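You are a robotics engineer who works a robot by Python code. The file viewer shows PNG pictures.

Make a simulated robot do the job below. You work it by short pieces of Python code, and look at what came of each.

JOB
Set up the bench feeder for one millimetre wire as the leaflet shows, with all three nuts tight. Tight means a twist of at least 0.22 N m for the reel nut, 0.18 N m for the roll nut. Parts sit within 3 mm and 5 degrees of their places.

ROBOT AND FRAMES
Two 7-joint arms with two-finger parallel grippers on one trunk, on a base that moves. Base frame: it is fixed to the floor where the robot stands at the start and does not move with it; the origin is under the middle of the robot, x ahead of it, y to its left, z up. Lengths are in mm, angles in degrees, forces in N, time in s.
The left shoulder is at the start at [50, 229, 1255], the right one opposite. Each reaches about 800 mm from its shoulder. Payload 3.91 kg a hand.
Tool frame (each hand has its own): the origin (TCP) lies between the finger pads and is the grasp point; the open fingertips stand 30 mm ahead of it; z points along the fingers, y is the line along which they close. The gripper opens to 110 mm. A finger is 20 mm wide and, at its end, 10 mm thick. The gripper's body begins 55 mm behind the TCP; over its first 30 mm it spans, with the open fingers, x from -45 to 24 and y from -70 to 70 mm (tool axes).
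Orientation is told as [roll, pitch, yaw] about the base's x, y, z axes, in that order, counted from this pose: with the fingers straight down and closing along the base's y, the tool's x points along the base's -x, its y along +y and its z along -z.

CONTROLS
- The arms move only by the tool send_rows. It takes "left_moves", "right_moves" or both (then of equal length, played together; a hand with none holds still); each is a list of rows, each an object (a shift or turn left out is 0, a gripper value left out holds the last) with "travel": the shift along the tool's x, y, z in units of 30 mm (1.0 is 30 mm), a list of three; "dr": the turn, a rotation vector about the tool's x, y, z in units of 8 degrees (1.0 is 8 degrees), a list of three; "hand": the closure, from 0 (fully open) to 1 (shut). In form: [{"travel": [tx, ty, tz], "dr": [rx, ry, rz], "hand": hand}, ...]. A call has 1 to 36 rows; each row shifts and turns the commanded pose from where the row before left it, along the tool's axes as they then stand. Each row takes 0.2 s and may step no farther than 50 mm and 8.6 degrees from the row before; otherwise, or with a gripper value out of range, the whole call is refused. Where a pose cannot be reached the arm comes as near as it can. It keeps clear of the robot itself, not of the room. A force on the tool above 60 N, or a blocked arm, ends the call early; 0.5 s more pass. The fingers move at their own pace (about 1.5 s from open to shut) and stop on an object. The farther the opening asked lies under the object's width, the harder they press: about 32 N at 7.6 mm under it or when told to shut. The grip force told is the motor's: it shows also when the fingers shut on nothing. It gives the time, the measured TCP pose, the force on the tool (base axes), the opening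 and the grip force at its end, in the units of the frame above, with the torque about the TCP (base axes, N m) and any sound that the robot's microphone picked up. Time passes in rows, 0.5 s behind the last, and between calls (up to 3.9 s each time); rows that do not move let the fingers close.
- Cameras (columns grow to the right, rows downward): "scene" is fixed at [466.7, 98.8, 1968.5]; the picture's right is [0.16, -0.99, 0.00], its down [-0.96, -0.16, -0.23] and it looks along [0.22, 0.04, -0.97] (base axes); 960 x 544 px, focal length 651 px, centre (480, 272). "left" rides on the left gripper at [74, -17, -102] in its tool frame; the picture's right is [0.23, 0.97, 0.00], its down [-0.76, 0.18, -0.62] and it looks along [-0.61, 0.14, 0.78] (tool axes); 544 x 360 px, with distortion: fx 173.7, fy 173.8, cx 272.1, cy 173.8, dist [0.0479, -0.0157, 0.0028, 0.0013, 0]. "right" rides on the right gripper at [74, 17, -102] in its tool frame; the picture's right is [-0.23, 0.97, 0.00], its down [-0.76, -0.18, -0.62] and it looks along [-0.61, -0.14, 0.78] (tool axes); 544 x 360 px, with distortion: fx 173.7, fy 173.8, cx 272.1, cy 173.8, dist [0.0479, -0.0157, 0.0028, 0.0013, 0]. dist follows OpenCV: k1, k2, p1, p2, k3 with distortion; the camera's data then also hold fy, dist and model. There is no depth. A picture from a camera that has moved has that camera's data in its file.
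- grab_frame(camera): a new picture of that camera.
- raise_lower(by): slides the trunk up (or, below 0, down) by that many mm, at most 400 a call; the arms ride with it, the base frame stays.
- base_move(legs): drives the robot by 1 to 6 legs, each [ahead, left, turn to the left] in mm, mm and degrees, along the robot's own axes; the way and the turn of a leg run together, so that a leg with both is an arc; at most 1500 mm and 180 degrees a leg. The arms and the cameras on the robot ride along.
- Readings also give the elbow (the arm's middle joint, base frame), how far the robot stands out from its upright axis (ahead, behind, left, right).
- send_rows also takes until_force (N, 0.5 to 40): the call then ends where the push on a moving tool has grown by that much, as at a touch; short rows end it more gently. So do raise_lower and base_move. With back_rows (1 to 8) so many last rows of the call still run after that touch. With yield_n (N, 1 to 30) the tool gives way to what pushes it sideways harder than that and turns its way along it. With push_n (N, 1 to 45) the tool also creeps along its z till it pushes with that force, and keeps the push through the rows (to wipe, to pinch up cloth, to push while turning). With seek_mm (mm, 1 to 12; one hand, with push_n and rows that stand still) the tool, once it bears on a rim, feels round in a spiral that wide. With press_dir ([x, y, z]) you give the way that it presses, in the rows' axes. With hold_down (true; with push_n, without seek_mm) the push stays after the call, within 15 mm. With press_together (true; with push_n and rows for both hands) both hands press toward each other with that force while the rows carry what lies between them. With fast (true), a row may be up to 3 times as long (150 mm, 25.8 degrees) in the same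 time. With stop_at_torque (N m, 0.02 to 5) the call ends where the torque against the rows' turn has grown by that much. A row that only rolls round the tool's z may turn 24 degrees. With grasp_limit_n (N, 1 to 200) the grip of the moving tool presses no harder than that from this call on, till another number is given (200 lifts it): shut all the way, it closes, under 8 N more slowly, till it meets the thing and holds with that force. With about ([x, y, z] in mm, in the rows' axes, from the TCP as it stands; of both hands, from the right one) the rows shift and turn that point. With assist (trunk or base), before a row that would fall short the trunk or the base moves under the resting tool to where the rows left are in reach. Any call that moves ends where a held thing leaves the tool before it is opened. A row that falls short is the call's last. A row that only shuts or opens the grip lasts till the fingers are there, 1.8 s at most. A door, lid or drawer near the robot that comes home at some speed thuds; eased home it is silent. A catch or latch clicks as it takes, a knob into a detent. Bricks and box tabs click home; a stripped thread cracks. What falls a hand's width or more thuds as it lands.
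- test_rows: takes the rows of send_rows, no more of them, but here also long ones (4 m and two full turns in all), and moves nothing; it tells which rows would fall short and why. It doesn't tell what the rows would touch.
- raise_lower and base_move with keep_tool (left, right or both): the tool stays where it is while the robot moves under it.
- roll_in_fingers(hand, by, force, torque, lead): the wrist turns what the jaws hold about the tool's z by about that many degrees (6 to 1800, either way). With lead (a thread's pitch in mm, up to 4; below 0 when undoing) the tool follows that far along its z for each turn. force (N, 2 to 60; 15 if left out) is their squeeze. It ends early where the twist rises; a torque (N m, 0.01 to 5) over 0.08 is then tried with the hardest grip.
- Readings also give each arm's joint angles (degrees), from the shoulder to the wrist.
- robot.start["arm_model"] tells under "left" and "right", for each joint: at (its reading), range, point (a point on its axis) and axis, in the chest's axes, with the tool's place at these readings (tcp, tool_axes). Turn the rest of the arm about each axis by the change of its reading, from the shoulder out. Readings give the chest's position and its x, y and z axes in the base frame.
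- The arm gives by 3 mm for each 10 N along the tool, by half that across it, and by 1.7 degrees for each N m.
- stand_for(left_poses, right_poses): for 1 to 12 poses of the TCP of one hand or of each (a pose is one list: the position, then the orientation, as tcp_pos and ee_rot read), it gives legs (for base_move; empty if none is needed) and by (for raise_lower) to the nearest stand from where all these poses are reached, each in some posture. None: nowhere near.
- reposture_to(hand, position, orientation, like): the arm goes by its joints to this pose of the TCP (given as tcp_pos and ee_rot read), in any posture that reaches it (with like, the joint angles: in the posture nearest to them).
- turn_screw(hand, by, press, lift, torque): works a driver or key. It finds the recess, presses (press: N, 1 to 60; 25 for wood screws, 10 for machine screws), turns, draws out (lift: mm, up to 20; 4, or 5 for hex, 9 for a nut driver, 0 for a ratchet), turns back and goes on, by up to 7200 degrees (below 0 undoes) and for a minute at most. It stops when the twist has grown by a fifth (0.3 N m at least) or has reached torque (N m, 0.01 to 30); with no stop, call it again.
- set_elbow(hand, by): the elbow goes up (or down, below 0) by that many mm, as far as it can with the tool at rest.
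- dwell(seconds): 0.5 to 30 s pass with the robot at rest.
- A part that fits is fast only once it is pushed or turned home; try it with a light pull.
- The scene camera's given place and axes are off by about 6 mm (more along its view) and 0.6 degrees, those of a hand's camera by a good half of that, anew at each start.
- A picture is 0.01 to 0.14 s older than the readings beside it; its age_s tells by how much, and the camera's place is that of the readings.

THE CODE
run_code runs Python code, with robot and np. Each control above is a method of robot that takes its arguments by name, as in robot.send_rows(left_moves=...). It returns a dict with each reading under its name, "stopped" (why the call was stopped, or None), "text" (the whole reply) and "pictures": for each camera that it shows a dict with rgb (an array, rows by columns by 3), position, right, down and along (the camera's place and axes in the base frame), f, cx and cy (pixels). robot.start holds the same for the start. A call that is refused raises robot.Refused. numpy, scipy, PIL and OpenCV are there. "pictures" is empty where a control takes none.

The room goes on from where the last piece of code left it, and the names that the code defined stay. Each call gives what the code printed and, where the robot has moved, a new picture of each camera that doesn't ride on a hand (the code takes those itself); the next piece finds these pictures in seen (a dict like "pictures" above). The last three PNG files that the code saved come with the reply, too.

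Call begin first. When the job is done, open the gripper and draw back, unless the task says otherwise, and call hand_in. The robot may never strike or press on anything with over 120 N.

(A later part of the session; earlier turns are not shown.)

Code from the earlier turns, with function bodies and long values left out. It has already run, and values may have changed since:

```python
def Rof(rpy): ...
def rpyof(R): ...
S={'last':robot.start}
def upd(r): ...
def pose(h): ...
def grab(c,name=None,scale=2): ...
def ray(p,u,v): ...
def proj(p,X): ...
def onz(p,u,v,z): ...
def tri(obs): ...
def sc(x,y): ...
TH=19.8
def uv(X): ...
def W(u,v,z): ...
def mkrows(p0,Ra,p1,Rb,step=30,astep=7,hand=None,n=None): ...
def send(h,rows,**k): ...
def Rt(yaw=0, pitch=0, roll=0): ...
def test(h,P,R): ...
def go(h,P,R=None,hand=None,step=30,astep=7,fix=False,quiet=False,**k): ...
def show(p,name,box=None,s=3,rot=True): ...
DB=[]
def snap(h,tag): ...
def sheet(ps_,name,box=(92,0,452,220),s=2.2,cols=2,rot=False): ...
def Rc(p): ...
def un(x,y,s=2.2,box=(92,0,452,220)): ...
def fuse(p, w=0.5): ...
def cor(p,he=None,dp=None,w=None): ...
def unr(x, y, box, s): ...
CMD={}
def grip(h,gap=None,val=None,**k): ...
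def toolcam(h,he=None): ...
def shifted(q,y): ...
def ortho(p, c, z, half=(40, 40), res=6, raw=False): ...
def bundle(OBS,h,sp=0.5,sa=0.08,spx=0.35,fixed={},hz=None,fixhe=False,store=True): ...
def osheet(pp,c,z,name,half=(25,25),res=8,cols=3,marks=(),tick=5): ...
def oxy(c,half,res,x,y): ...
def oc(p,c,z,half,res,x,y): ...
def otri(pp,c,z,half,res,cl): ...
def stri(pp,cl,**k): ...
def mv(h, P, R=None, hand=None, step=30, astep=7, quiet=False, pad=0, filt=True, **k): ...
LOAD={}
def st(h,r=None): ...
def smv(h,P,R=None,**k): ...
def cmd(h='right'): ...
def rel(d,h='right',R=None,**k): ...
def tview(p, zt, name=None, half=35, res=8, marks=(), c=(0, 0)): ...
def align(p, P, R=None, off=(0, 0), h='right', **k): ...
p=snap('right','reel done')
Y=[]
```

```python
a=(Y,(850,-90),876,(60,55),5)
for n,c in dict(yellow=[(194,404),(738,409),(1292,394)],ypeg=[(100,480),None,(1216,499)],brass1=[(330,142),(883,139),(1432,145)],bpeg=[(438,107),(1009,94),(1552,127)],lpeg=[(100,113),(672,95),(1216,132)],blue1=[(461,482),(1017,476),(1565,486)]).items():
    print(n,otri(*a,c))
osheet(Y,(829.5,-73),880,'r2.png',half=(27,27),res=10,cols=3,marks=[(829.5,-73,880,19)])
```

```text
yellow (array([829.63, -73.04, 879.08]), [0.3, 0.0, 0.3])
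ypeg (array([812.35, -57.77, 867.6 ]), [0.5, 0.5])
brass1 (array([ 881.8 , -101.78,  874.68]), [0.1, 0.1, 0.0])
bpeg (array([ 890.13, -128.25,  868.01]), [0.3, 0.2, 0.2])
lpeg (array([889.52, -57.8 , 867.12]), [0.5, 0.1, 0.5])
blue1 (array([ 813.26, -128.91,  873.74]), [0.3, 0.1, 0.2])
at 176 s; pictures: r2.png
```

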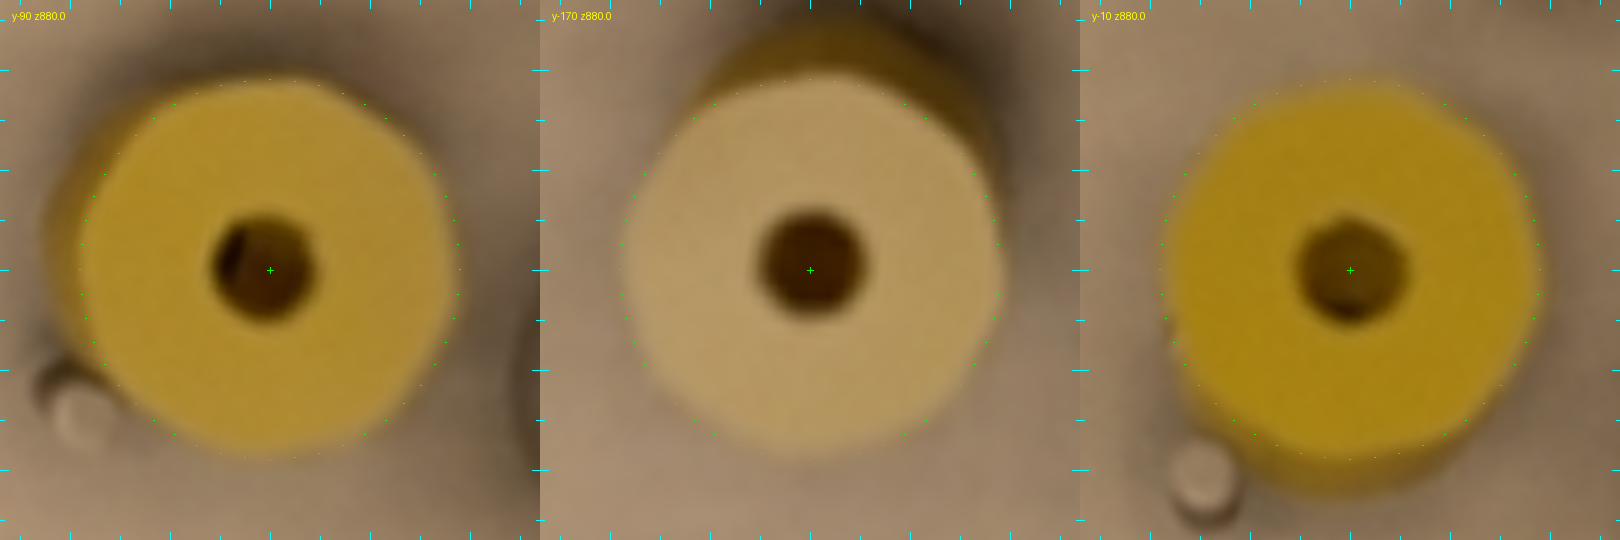

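```python
smv('right',(829.6,-73.0,935),Rt(-60),hand=1-54/110,quiet=True)
smv('right',(829.6,-73.0,918),Rt(-60),pad=1)
p=snap('right','y pre'); print(uv(cor(p)['t']))
osheet([p],(829.6,-73),879.3,'r1.png',half=(35,35),res=10,cols=1,marks=[(829.6,-73,879.3,19),(829.6,-73,879.3,5.4)])
```

```text
r uvz [827.43 -72.89 918.3 ] rpy [ -0.1  -0.3 -60.1] F [ 0.44  0.05 -1.  ] T [-0.01  0.04 -0.01] gap 53.5 gf 0.0 elb [ 642. -308. 1124.]
[828.25 -73.7  918.53]
at 179 s; pictures: scene, r1.png
```

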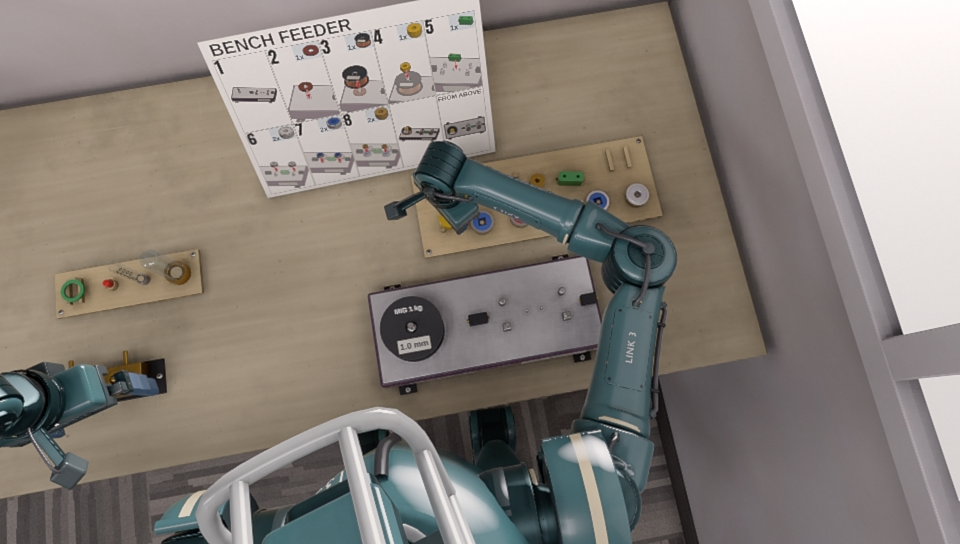

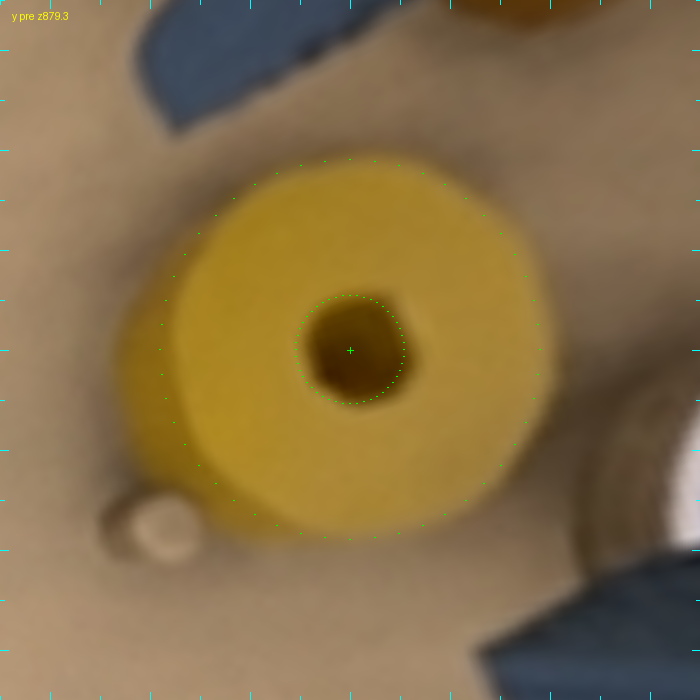

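```python
align(p,(829.9,-74.2))
r=rel((0,0,-26),step=4,until_force=4)
if not r['stopped']:
    r=grip('right',val=1,grasp_limit_n=20); st('right')
    p=snap('right','y grip'); print(uv(cor(p)['t']))
    rel((0,0,25),step=6)
    p=snap('right','y up')
    tview(p,13.3,'r1.png',half=30,res=12,marks=[(0,0,19),(0,0,5.4)])
```

```text
shift [ 1.57 -0.35  0.  ]
r uvz [830.56 -74.23 919.6 ] rpy [ -0.1  -0.3 -60.1] F [-0.13 -0.06  0.5 ] T [ 0.    0.   -0.05] gap 53.5 gf 0.0 elb [ 642. -309. 1124.]
r uvz [831.23 -75.01 891.  ] rpy [  0.1  -0.4 -60.1] F [-0.27  0.73 -0.1 ] T [ 0.02 -0.02  0.02] gap 53.5 gf 0.2 elb [ 639. -306. 1111.]
r uvz [831.07 -75.16 890.9 ] rpy [  0.3  -0.1 -60.1] F [-0.05  0.76 -1.  ] T [-0.02 -0.03 -0.01] gap 36.6 gf 18.4 elb [ 640. -305. 1111.]
[830.83 -74.54 891.31]
r uvz [829.96 -72.63 917.6 ] rpy [  0.3  -0.1 -60.1] F [-0.95  0.02 -0.9 ] T [ 0.    0.03 -0.02] gap 36.5 gf 18.7 elb [ 641. -305. 1122.]
at 184 s; pictures: scene, r1.png
```

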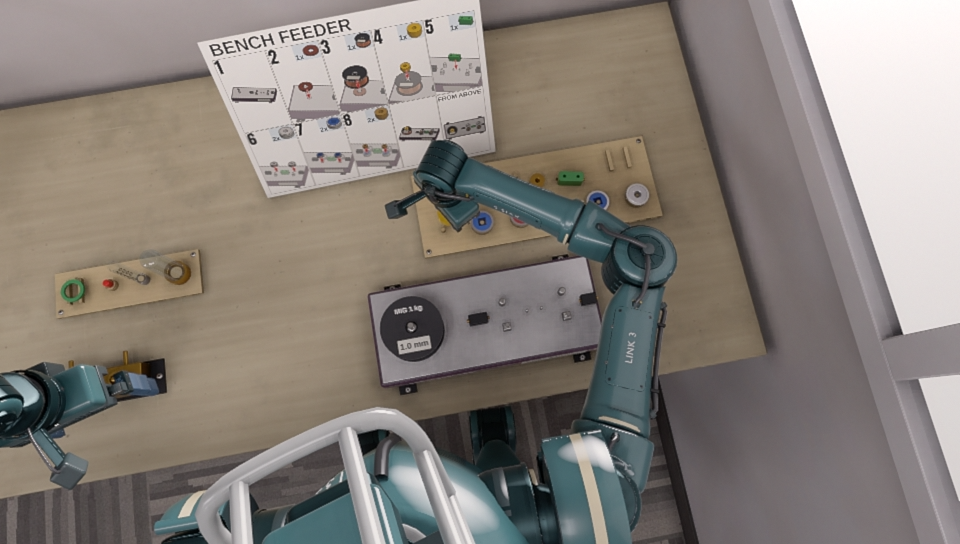

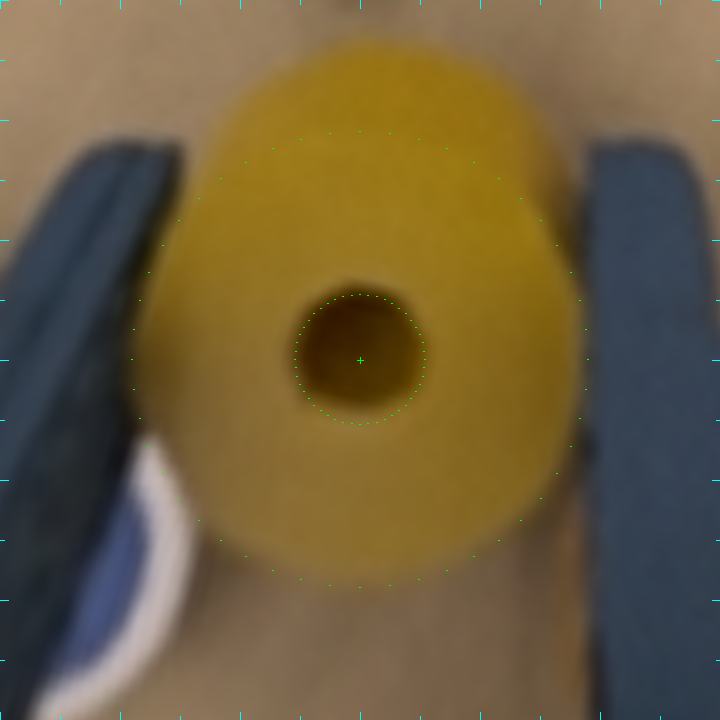

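```python
SPN=(638.2,13.9)
smv('right',(800,-60,1030),Rt(-60),step=25,quiet=True)
smv('right',(SPN[0],SPN[1],1030),Rt(0),step=25,quiet=True)
smv('right',(SPN[0],SPN[1],1020),Rt(55),quiet=True)
smv('right',(SPN[0],SPN[1],1006),Rt(55),step=5,pad=1)
print([l for l in S['last']['text'].split('\n') if 'allow' in l])
p=snap('right','y over'); print(uv(cor(p)['t']))
pd=[q for q in DB if q['tag']=='reel done'][0]
osheet([pd,p],(638.3,14.0),949,'r1.png',half=(60,60),res=6,cols=2,marks=[(638.3,14.8,949,50)])
```

```text
r uvz [ 638.46   13.32 1006.5 ] rpy [ 0.1  0.  55. ] F [ 0.05 -0.76 -0.2 ] T [-0.    0.02 -0.03] gap 36.5 gf 18.1 elb [ 657. -281. 1153.]
["right joints allow a turn about the tool's z of: [310.0, -30.0]"]
[ 638.36   13.62 1006.29]
at 191 s; pictures: scene, r1.png
```

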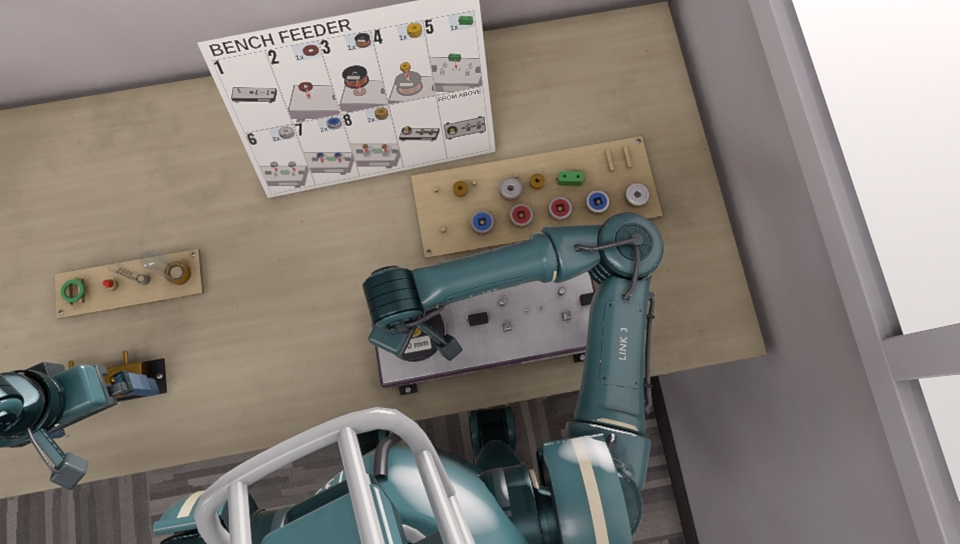

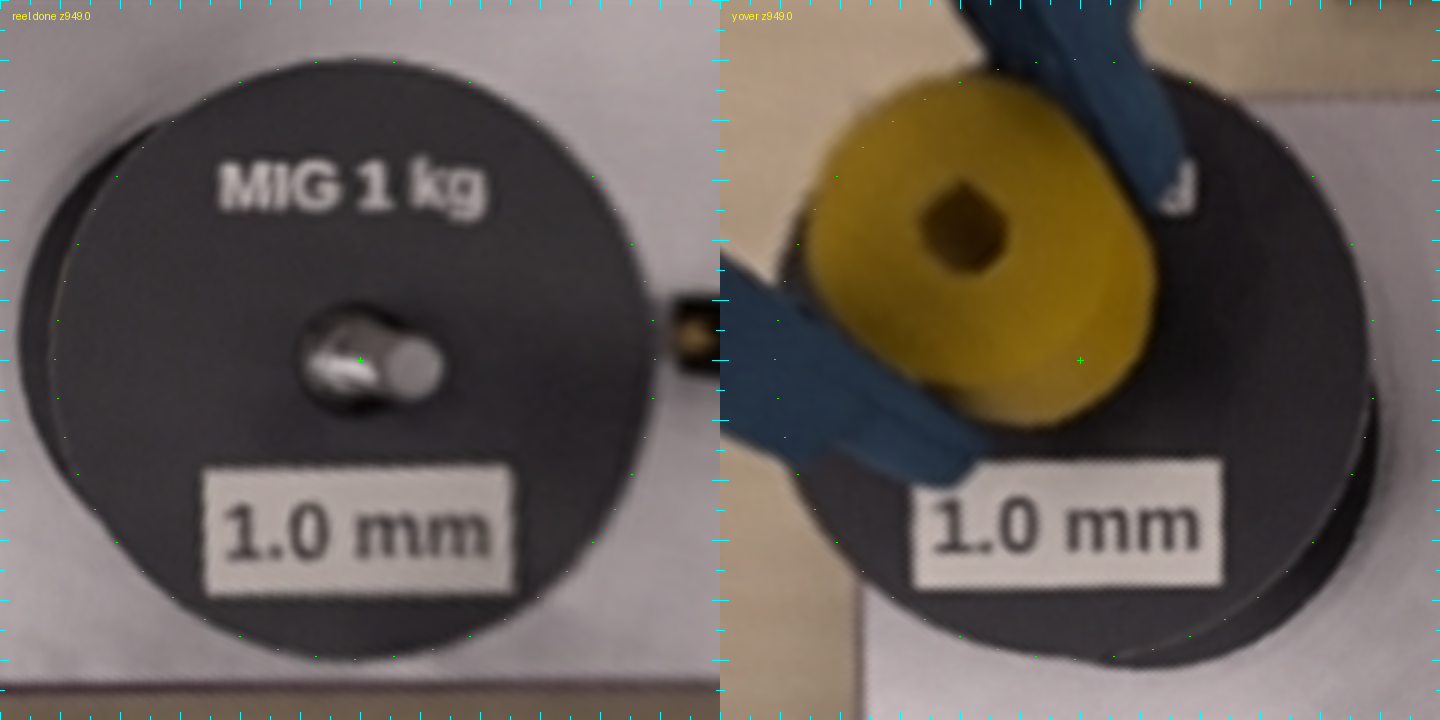

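```python
rel((0.5,0.8,0),quiet=True)
r=rel((0,0,-20),step=1,until_force=3)
p=snap('right','y touch'); print(uv(cor(p)['t']))
tview(p,12.8,'r1.png',half=30,res=12,marks=[(0,0,19),(0,0,5.4)])
```

```text
r uvz [ 639.29   15.04 1002.  ] rpy [ 0.2 -0.1 55. ] F [-0.75  1.76  0.5 ] T [ 0.09  0.   -0.03] gap 36.5 gf 18.2 elb [ 653. -283. 1150.]
   >> ["stopped in row 6 (right hand): the force on the tool changed by as much as was asked; the commanded pose now lies on the row's line, as far along as the tool got"]
[ 639.11   15.35 1002.09]
at 193 s; pictures: scene, r1.png
```

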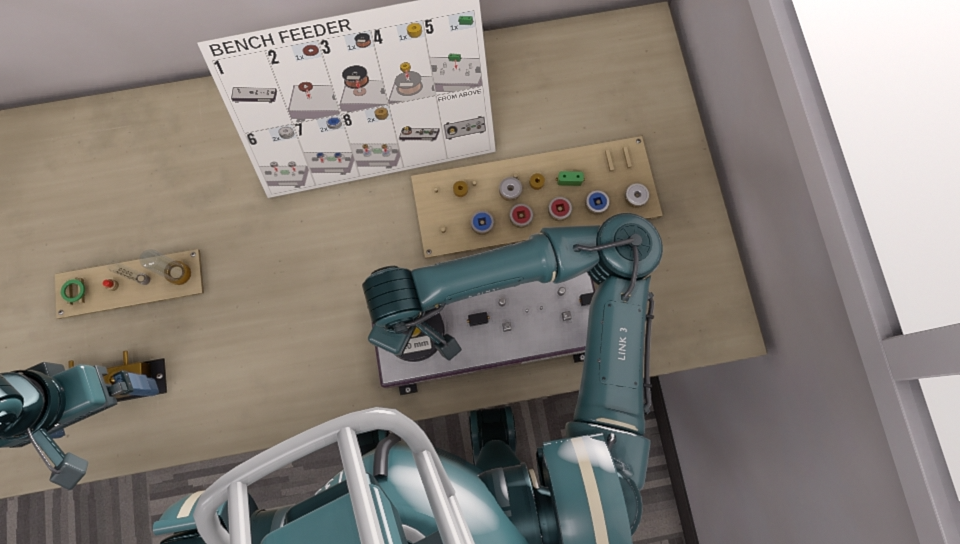

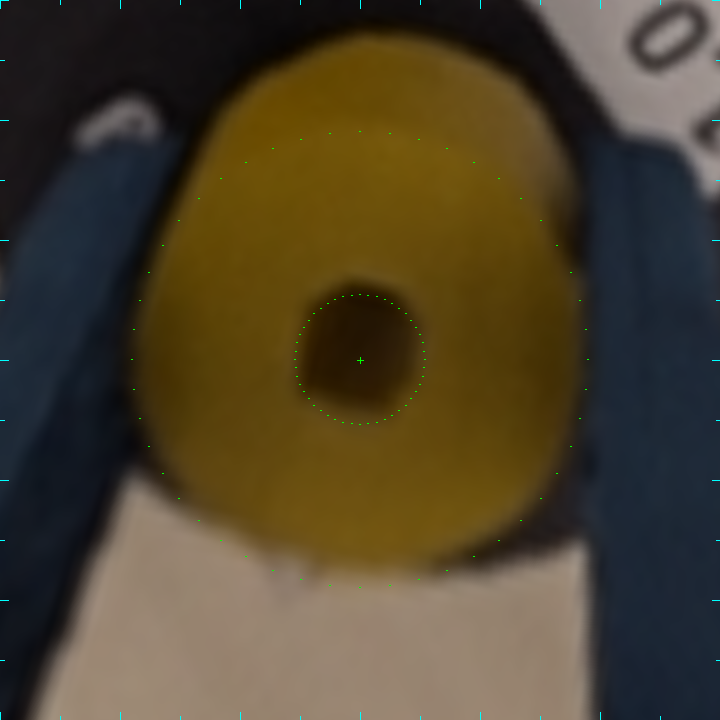

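```python
r=send('right',[{}]*5,push_n=6,seek_mm=3); CMD.pop('right',None); st('right')
p=snap('right','y seek'); print(uv(cor(p)['t']))
tview(p,12.8,'r1.png',half=30,res=12,marks=[(0,0,19),(0,0,5.4)])
```

```text
r uvz [639.56  15.79 991.7 ] rpy [ 0.2  0.1 55. ] F [-0.35 -0.09 -0.3 ] T [0.02 0.   0.  ] gap 36.5 gf 17.9 elb [ 652. -282. 1145.]
   >> ['the right tool went since the first touch: [-0.1, 1.3, -11.1]', 'stopped in row 5 (right hand): it sank and bears again, or is held from two sides; the commanded pose is now the measured one']
[639.62  16.24 991.26]
at 197 s; pictures: scene, r1.png
```

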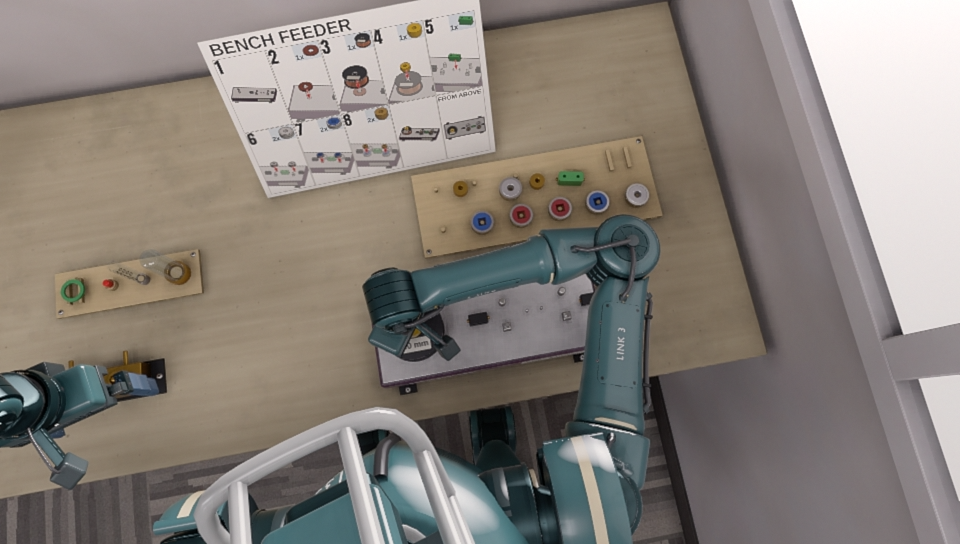

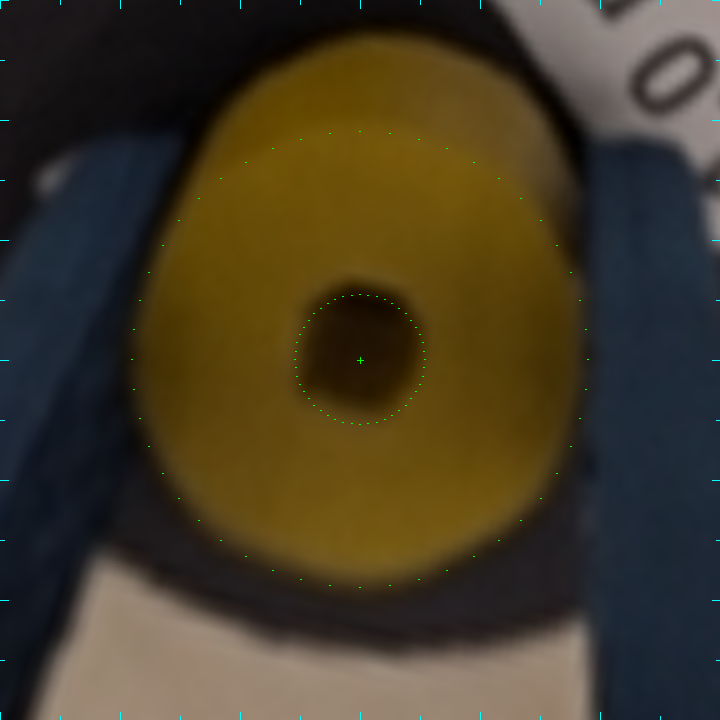

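```python
def turn(deg,h='right',per=12,**k):
    # deg>0: clockwise seen from above (about the tool's +z)
    n=int(np.ceil(abs(deg)/per)); lead=k.pop('lead',0)
    rows=[{'dr':[0,0,deg/n/8],'travel':[0,0,lead*deg/n/360/30]}]*n+[{}]*k.pop('pad',0)
    r=send(h,rows,**k); CMD.pop(h,None); return r
for i in range(4):
    r=turn(72,per=8,push_n=4,about=[1.0,0,0],stop_at_torque=0.15); st('right')
    if r['stopped']: break
p=snap('right','y t1'); print(uv(cor(p)['t']))
tview(p,12.8,'r1.png',half=30,res=12,marks=[(0,0,19),(0,0,5.4)])
```

```text
r uvz [638.86  14.45 991.3 ] rpy [  0.1   0.1 -17.2] F [ 0.27 -0.73  5.9 ] T [-0.01  0.03  0.02] gap 36.5 gf 18.4 elb [ 653. -284. 1135.]
r uvz [638.34  13.57 990.6 ] rpy [ -0.1   0.1 -89.2] F [-1.04 -2.28  2.5 ] T [-0.04 -0.09 -0.01] gap 36.5 gf 18.7 elb [ 653. -283. 1131.]
r uvz [637.53  14.29 991.4 ] rpy [  -0.1   -0.1 -161.2] F [-2.02  0.3   3.3 ] T [-0.02  0.03  0.02] gap 36.5 gf 18.3 elb [ 654. -280. 1120.]
r uvz [636.95  16.52 990.8 ] rpy [  0.   0. 127.] F [-1.99  0.08  2.4 ] T [-0.04 -0.01  0.02] gap 36.5 gf 18.5 elb [ 652. -276. 1108.]
[637.59  16.09 990.14]
at 206 s; pictures: scene, r1.png
```

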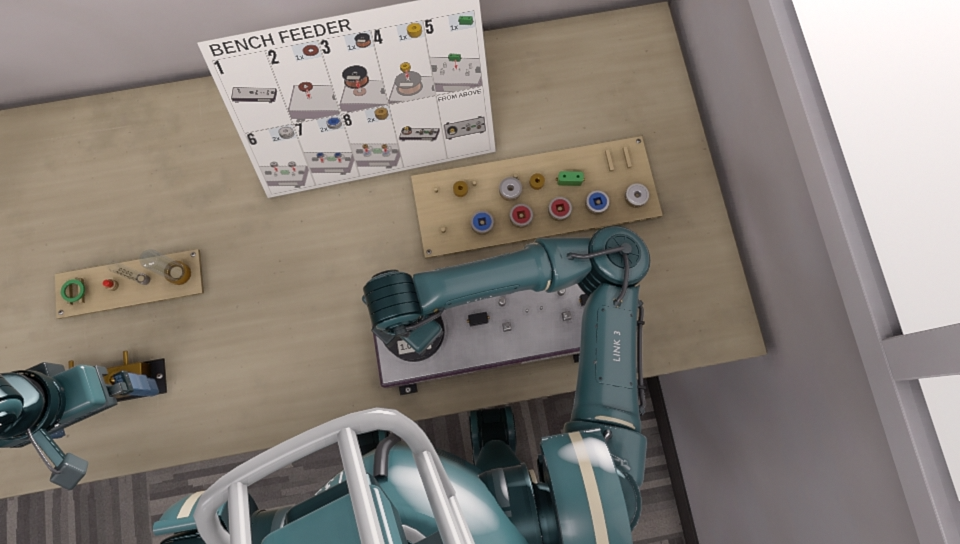

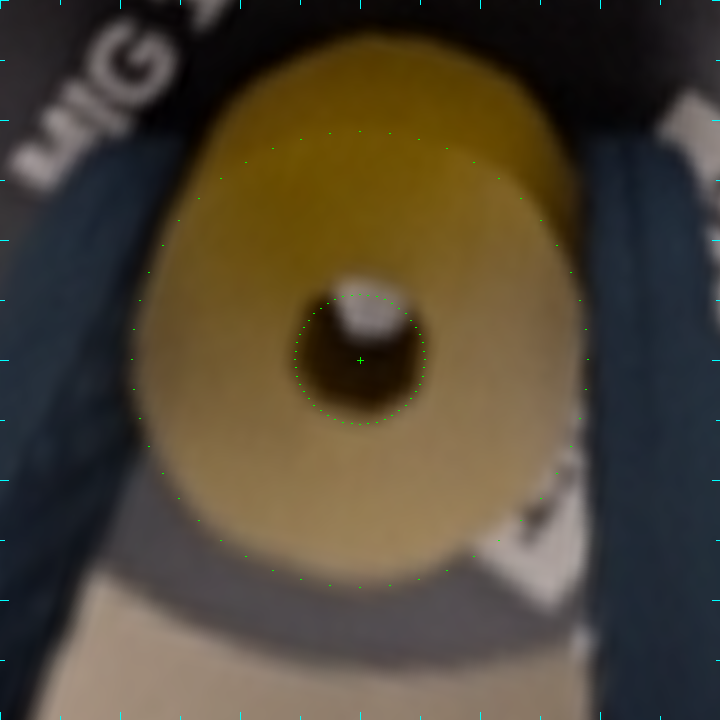

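```python
r=rel((0,0,3.0),step=0.5,pad=3)
r=rel((0,0,-2.0),step=0.5,pad=3)
```

```text
r uvz [636.95  16.52 990.8 ] rpy [  0.    0.  127.1] F [ 0.56 -0.52 -3.1 ] T [-0.   -0.03  0.01] gap 36.5 gf 18.0 elb [ 656. -280. 1138.]
r uvz [636.95  16.52 990.8 ] rpy [  0.    0.  127.1] F [ 0.18  1.1  -0.6 ] T [ 0.01 -0.01  0.01] gap 36.5 gf 18.4 elb [ 656. -280. 1138.]
at 209 s; pictures: scene
```

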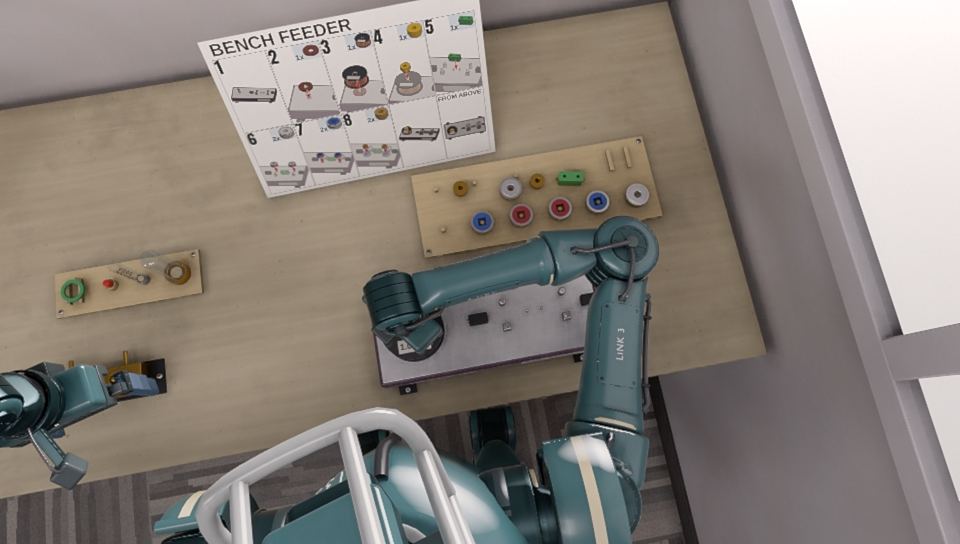

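```python
grip('right',50)
p=snap('right','y o'); q=cor(p); t=uv(q['t']); print(t)
rel((638.3-t[0],14.9-t[1],990.6-t[2]),R=Rt(-233),quiet=True)
mv('right',cmd(),Rt(-140),quiet=True); mv('right',(638.3,14.9,990.6),Rt(-50),pad=1)
p=snap('right','y o2'); print(uv(cor(p)['t']))
tview(p,12.8,'r1.png',half=30,res=12,marks=[(0,0,19),(0,0,5.4)])
```

```text
[637.57  16.11 990.13]
r uvz [638.85  16.47 991.2 ] rpy [ -0.2   0.  -50. ] F [0.65 0.62 0.5 ] T [0.   0.   0.02] gap 50.6 gf 0.2 elb [ 653. -282. 1154.]
[639.09  15.64 990.83]
at 216 s; pictures: scene, r1.png
```

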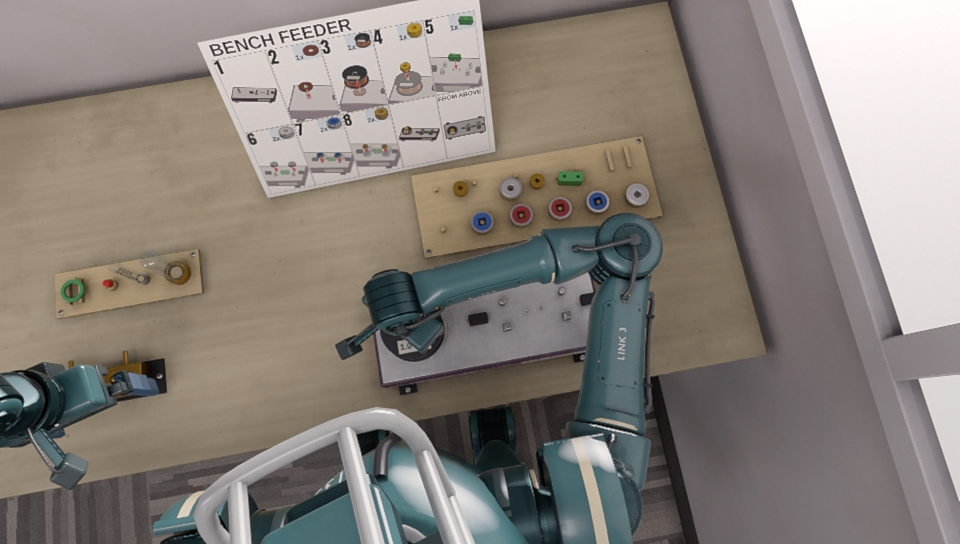

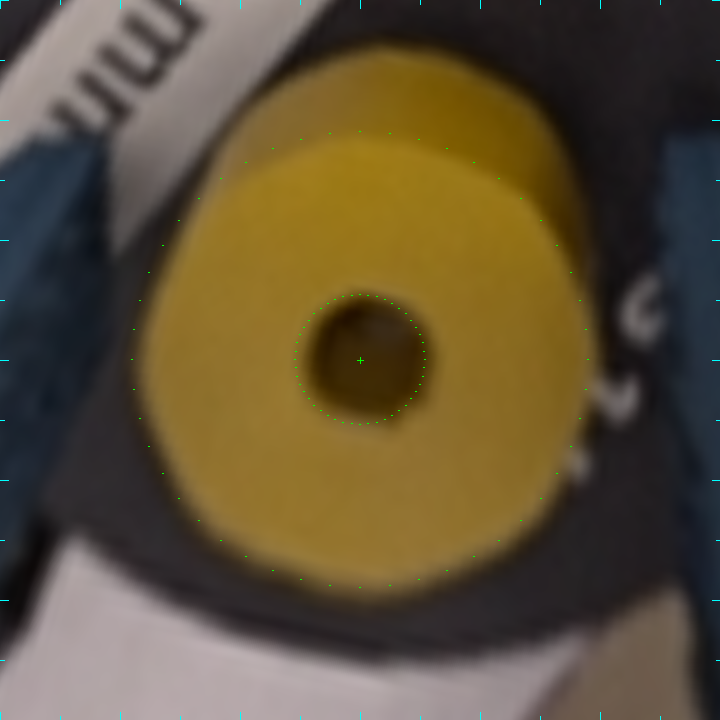

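```python
def trel(dx,dy,dz=0,h='right',**k):
    cmd(h); return rel(uv(CMD[h][1]@np.array([dx,dy,dz],float)),h,**k)
trel(-0.3,0.7,quiet=True)
r=upd(robot.roll_in_fingers(hand='right',by=1080,force=10,torque=0.06,lead=1.5)); CMD.pop('right',None); st('right')
p=snap('right','y r1'); print(uv(cor(p)['t']))
tview(p,12.8,'r1.png',half=30,res=12,marks=[(0,0,19),(0,0,5.4)])
```

```text
r uvz [639.25  14.94 985.1 ] rpy [ -0.7  -0.3 129.4] F [-0.71  0.68  0.6 ] T [0.02 0.02 0.03] gap 56.6 gf 0.1 elb [ 650. -281. 1105.]
   >> ['fingers rolled: 1080.0', 'strokes: 7']
[639.01  14.48 985.23]
at 286 s; pictures: scene, r1.png
```

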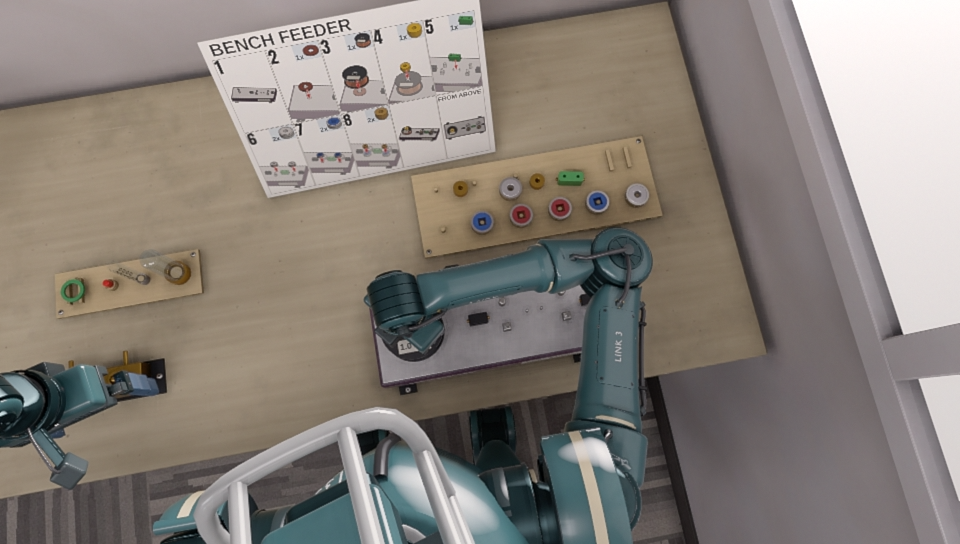

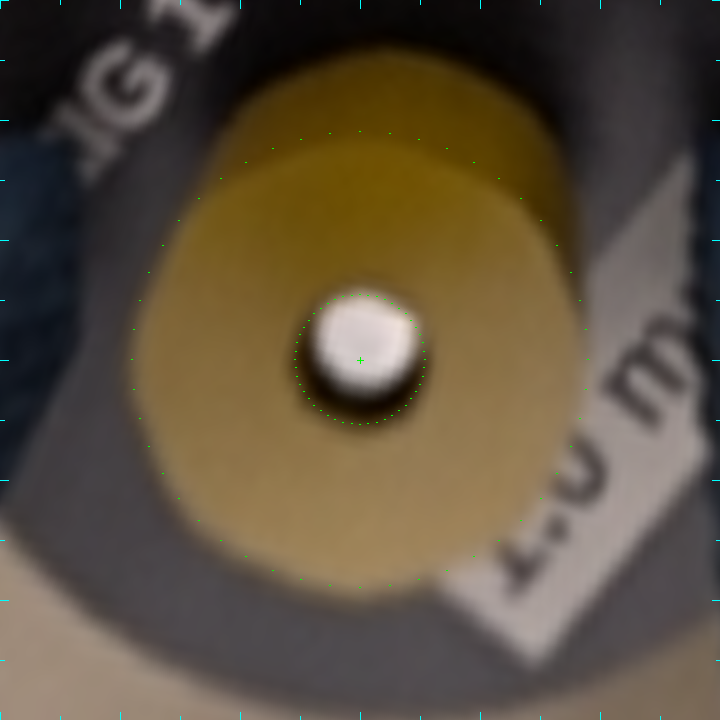

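```python
mv('right',cmd(),Rt(-140),quiet=True,filt=False); mv('right',cmd()+[0,0,0.6],Rt(-50),quiet=True,filt=False)
r=upd(robot.roll_in_fingers(hand='right',by=900,force=10,torque=0.06,lead=1.5)); CMD.pop('right',None); st('right')
p=snap('right','y r2'); print(uv(cor(p)['t']))
tview(p,12.8,'r1.png',half=30,res=12,marks=[(0,0,19),(0,0,5.4)])
```

```text
r uvz [637.99  14.97 985.8 ] rpy [  0.2   0.  -18.7] F [-0.44 -0.05 -0.2 ] T [-0.01  0.   -0.01] gap 55.5 gf 0.1 elb [ 655. -285. 1151.]
   >> ['fingers rolled: 28.0', 'strokes: 2', 'stopped: the twist at the wrist rose to the torque asked for']
[638.    14.65 985.72]
at 305 s; pictures: scene, r1.png
```

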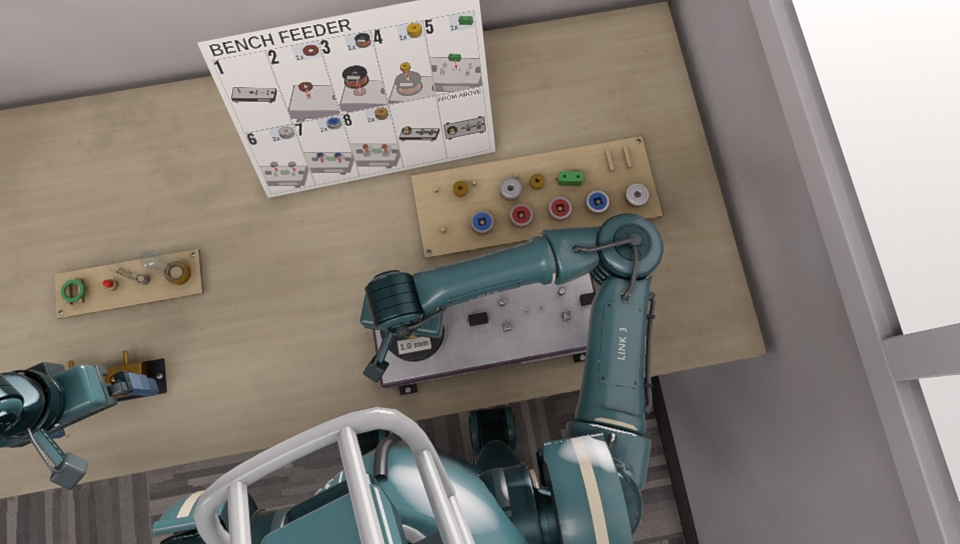

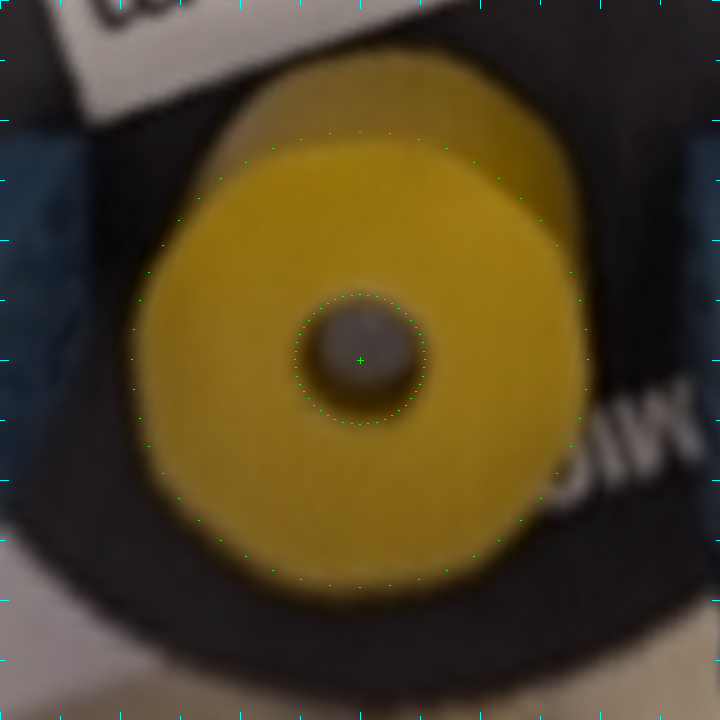

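```python
def tz(h='right'): return S['last'][h+'_wrist_torque'][2]
def tighten(target,maxdeg=90,stepdeg=3,h='right'):
    tot=0; log=[]
    while tot<maxdeg:
        r=turn(stepdeg,per=stepdeg/2.,pad=3); tot+=stepdeg
        t=tz(); y=S['last'][h+'_ee_rot'][2]-TH
        ex=[l for l in r['text'].split('\n') if not l.startswith(('clock','left_','right_','trunk travel','robot x','stands out','chest ','right joints allow','left joints allow'))]
        print(tot,'yaw %.1f'%y,'Tz',t,'F',uv(np.array(r[h+'_wrist_force'])),'gap',r[h+'_finger_gap'],ex if ex else '')
        if t>=target or r['stopped']: break
    return t
grip('right',val=1,grasp_limit_n=200); r=send('right',[{}]*4); st('right')
tighten(0.30,maxdeg=45)
```

```text
r uvz [637.99  14.97 985.8 ] rpy [  0.2   0.  -18.6] F [-0.25  0.2   0.  ] T [-0.01  0.01 -0.01] gap 37.0 gf 31.9 elb [ 655. -285. 1151.]
3 yaw -21.5 Tz 0.05 F [ 0.   0.  -0.6] gap 37.0 
6 yaw -24.7 Tz 0.04 F [-0.14 -0.38  0.4 ] gap 37.0 
9 yaw -27.7 Tz 0.02 F [ 0.07  0.19 -0.7 ] gap 37.0 
12 yaw -30.5 Tz 0.08 F [ 0.21 -0.29 -0.1 ] gap 37.0 
15 yaw -33.6 Tz 0.07 F [ 0.01 -0.85  0.9 ] gap 37.0 
18 yaw -36.6 Tz 0.09 F [ 0.17  0.47 -0.7 ] gap 37.0 
21 yaw -39.5 Tz 0.09 F [ 0.15 -0.16 -0.6 ] gap 37.0 
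24 yaw -42.5 Tz 0.06 F [ 0.36  0.4  -0.9 ] gap 37.0 
27 yaw -45.5 Tz 0.08 F [0.38 0.18 0.1 ] gap 37.0 
30 yaw -48.4 Tz 0.13 F [-0.01  0.85 -2.7 ] gap 37.0 
33 yaw -51.5 Tz 0.09 F [ 0.4  -0.36 -0.3 ] gap 37.0 
36 yaw -54.4 Tz 0.14 F [-0.    1.17 -2.6 ] gap 37.0 
39 yaw -57.4 Tz 0.19 F [-0.73  0.05  0.  ] gap 37.0 
42 yaw -60.5 Tz 0.15 F [-0.15 -1.01  0.9 ] gap 37.0 
45 yaw -63.2 Tz 0.12 F [-0.06  0.13 -0.5 ] gap 37.0
at 324 s; pictures: scene
```

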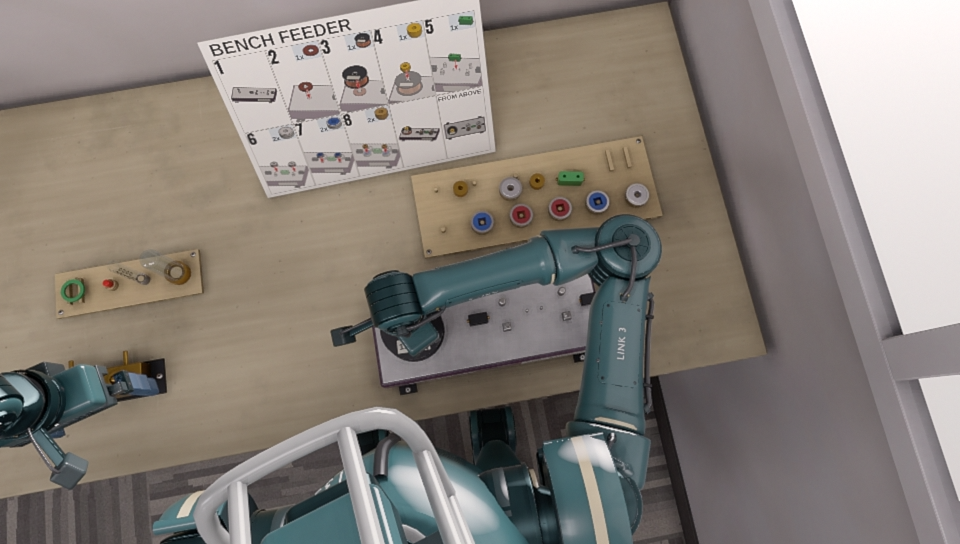

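```python
def extra(r): return [l for l in r['text'].split('\n') if not l.startswith(('clock','left_','right_','trunk travel','robot x','stands out','chest ','right joints allow','left joints allow'))]
def tmean(n=4):
    v=[tz()]
    for i in range(n-1): upd(robot.dwell(seconds=0.5)); v.append(tz())
    return np.mean(v),v
def tighten(target,maxdeg=90,stepdeg=6,h='right'):
    tot=0
    while tot<maxdeg:
        r=turn(stepdeg,per=2,pad=2); tot+=stepdeg
        t,v=tmean(); y=S['last'][h+'_ee_rot'][2]-TH
        print(tot,'yaw %.1f'%y,'Tz %.3f'%t,v,'F',uv(np.array(r[h+'_wrist_force'])),'gap',r[h+'_finger_gap'],extra(r) or '')
        if t>=target or r['stopped'] or extra(r): break
    return t
pa=snap('right','y ta')
tighten(0.30,maxdeg=72,stepdeg=8)
p=snap('right','y tb')
osheet([pa,p],(638.3,14.8),950.3,'r1.png',half=(60,60),res=6,cols=2,marks=[(638.3,14.8,950.3,50)])
```

```text
8 yaw -71.5 Tz 0.105 [0.15, 0.11, 0.08, 0.08] F [-0.32 -0.31 -0.2 ] gap 37.0 
16 yaw -79.6 Tz 0.163 [0.25, 0.17, 0.14, 0.09] F [ 2.28 -1.35 -1.5 ] gap 37.0 
24 yaw -87.4 Tz 0.185 [0.29, 0.2, 0.1, 0.15] F [ 0.3  -0.64  0.1 ] gap 37.0 
32 yaw -95.6 Tz 0.155 [0.26, 0.16, 0.1, 0.1] F [ 3.29 -1.19 -0.3 ] gap 37.0 
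40 yaw -103.3 Tz 0.225 [0.34, 0.23, 0.18, 0.15] F [1.22 2.22 0.7 ] gap 37.0 
48 yaw -111.1 Tz 0.228 [0.38, 0.24, 0.19, 0.1] F [-0.28  0.1   0.  ] gap 37.0 
56 yaw -119.5 Tz 0.238 [0.37, 0.26, 0.18, 0.14] F [-0.76  1.13 -3.5 ] gap 37.0 
64 yaw -127.3 Tz 0.320 [0.58, 0.31, 0.23, 0.16] F [ 0.56  0.97 -0.2 ] gap 37.0
at 346 s; pictures: scene, r1.png
```

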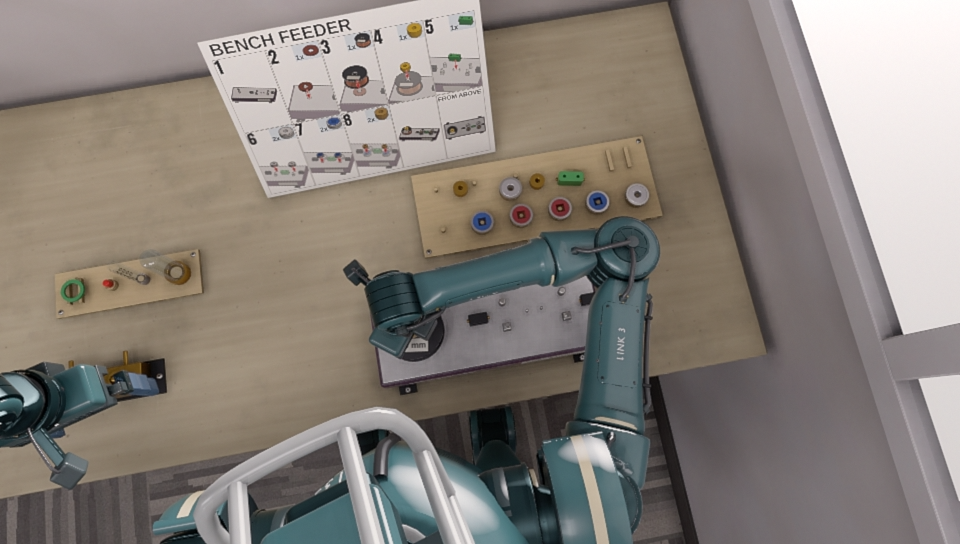

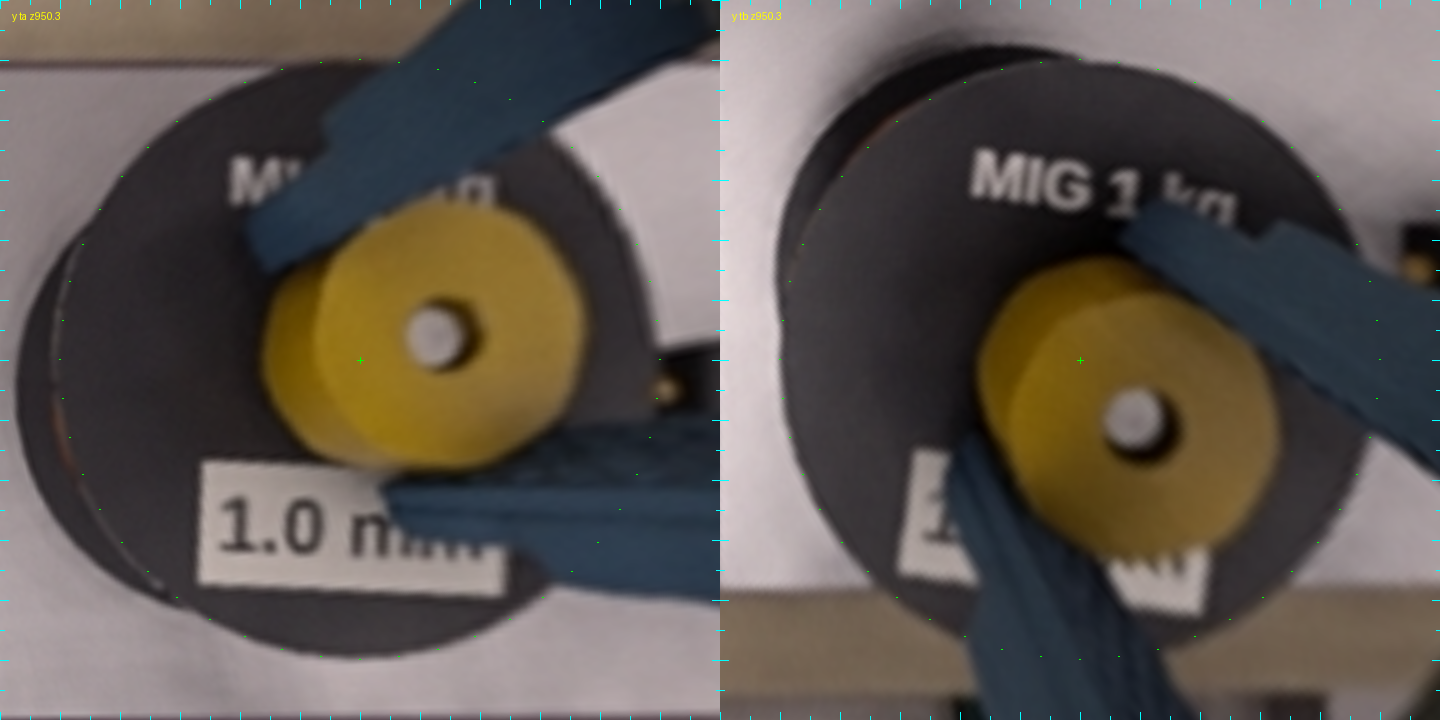

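```python
grip('right',70); st('right')
mv('right',(638.3,14.8,1030),Rt(-127),step=10,quiet=True)
grip('right',110)
N=[]
for yaw in [-180,-97,-10]:
    smv('right',(638.3,14.8,1020),Rt(yaw),pad=1,quiet=True); N.append(snap('right','n%d'%yaw))
osheet(N,(638.3,14.8),950.3,'r1.png',half=(55,55),res=5,cols=3,marks=[(638.3,14.8,950.3,50)])
```

```text
r uvz [638.    15.29 985.6 ] rpy [   0.1    0.2 -127.8] F [0.13 0.06 0.  ] T [ 0.   -0.02  0.01] gap 70.1 gf 0.0 elb [ 652. -286. 1143.]
at 358 s; pictures: scene, r1.png
```

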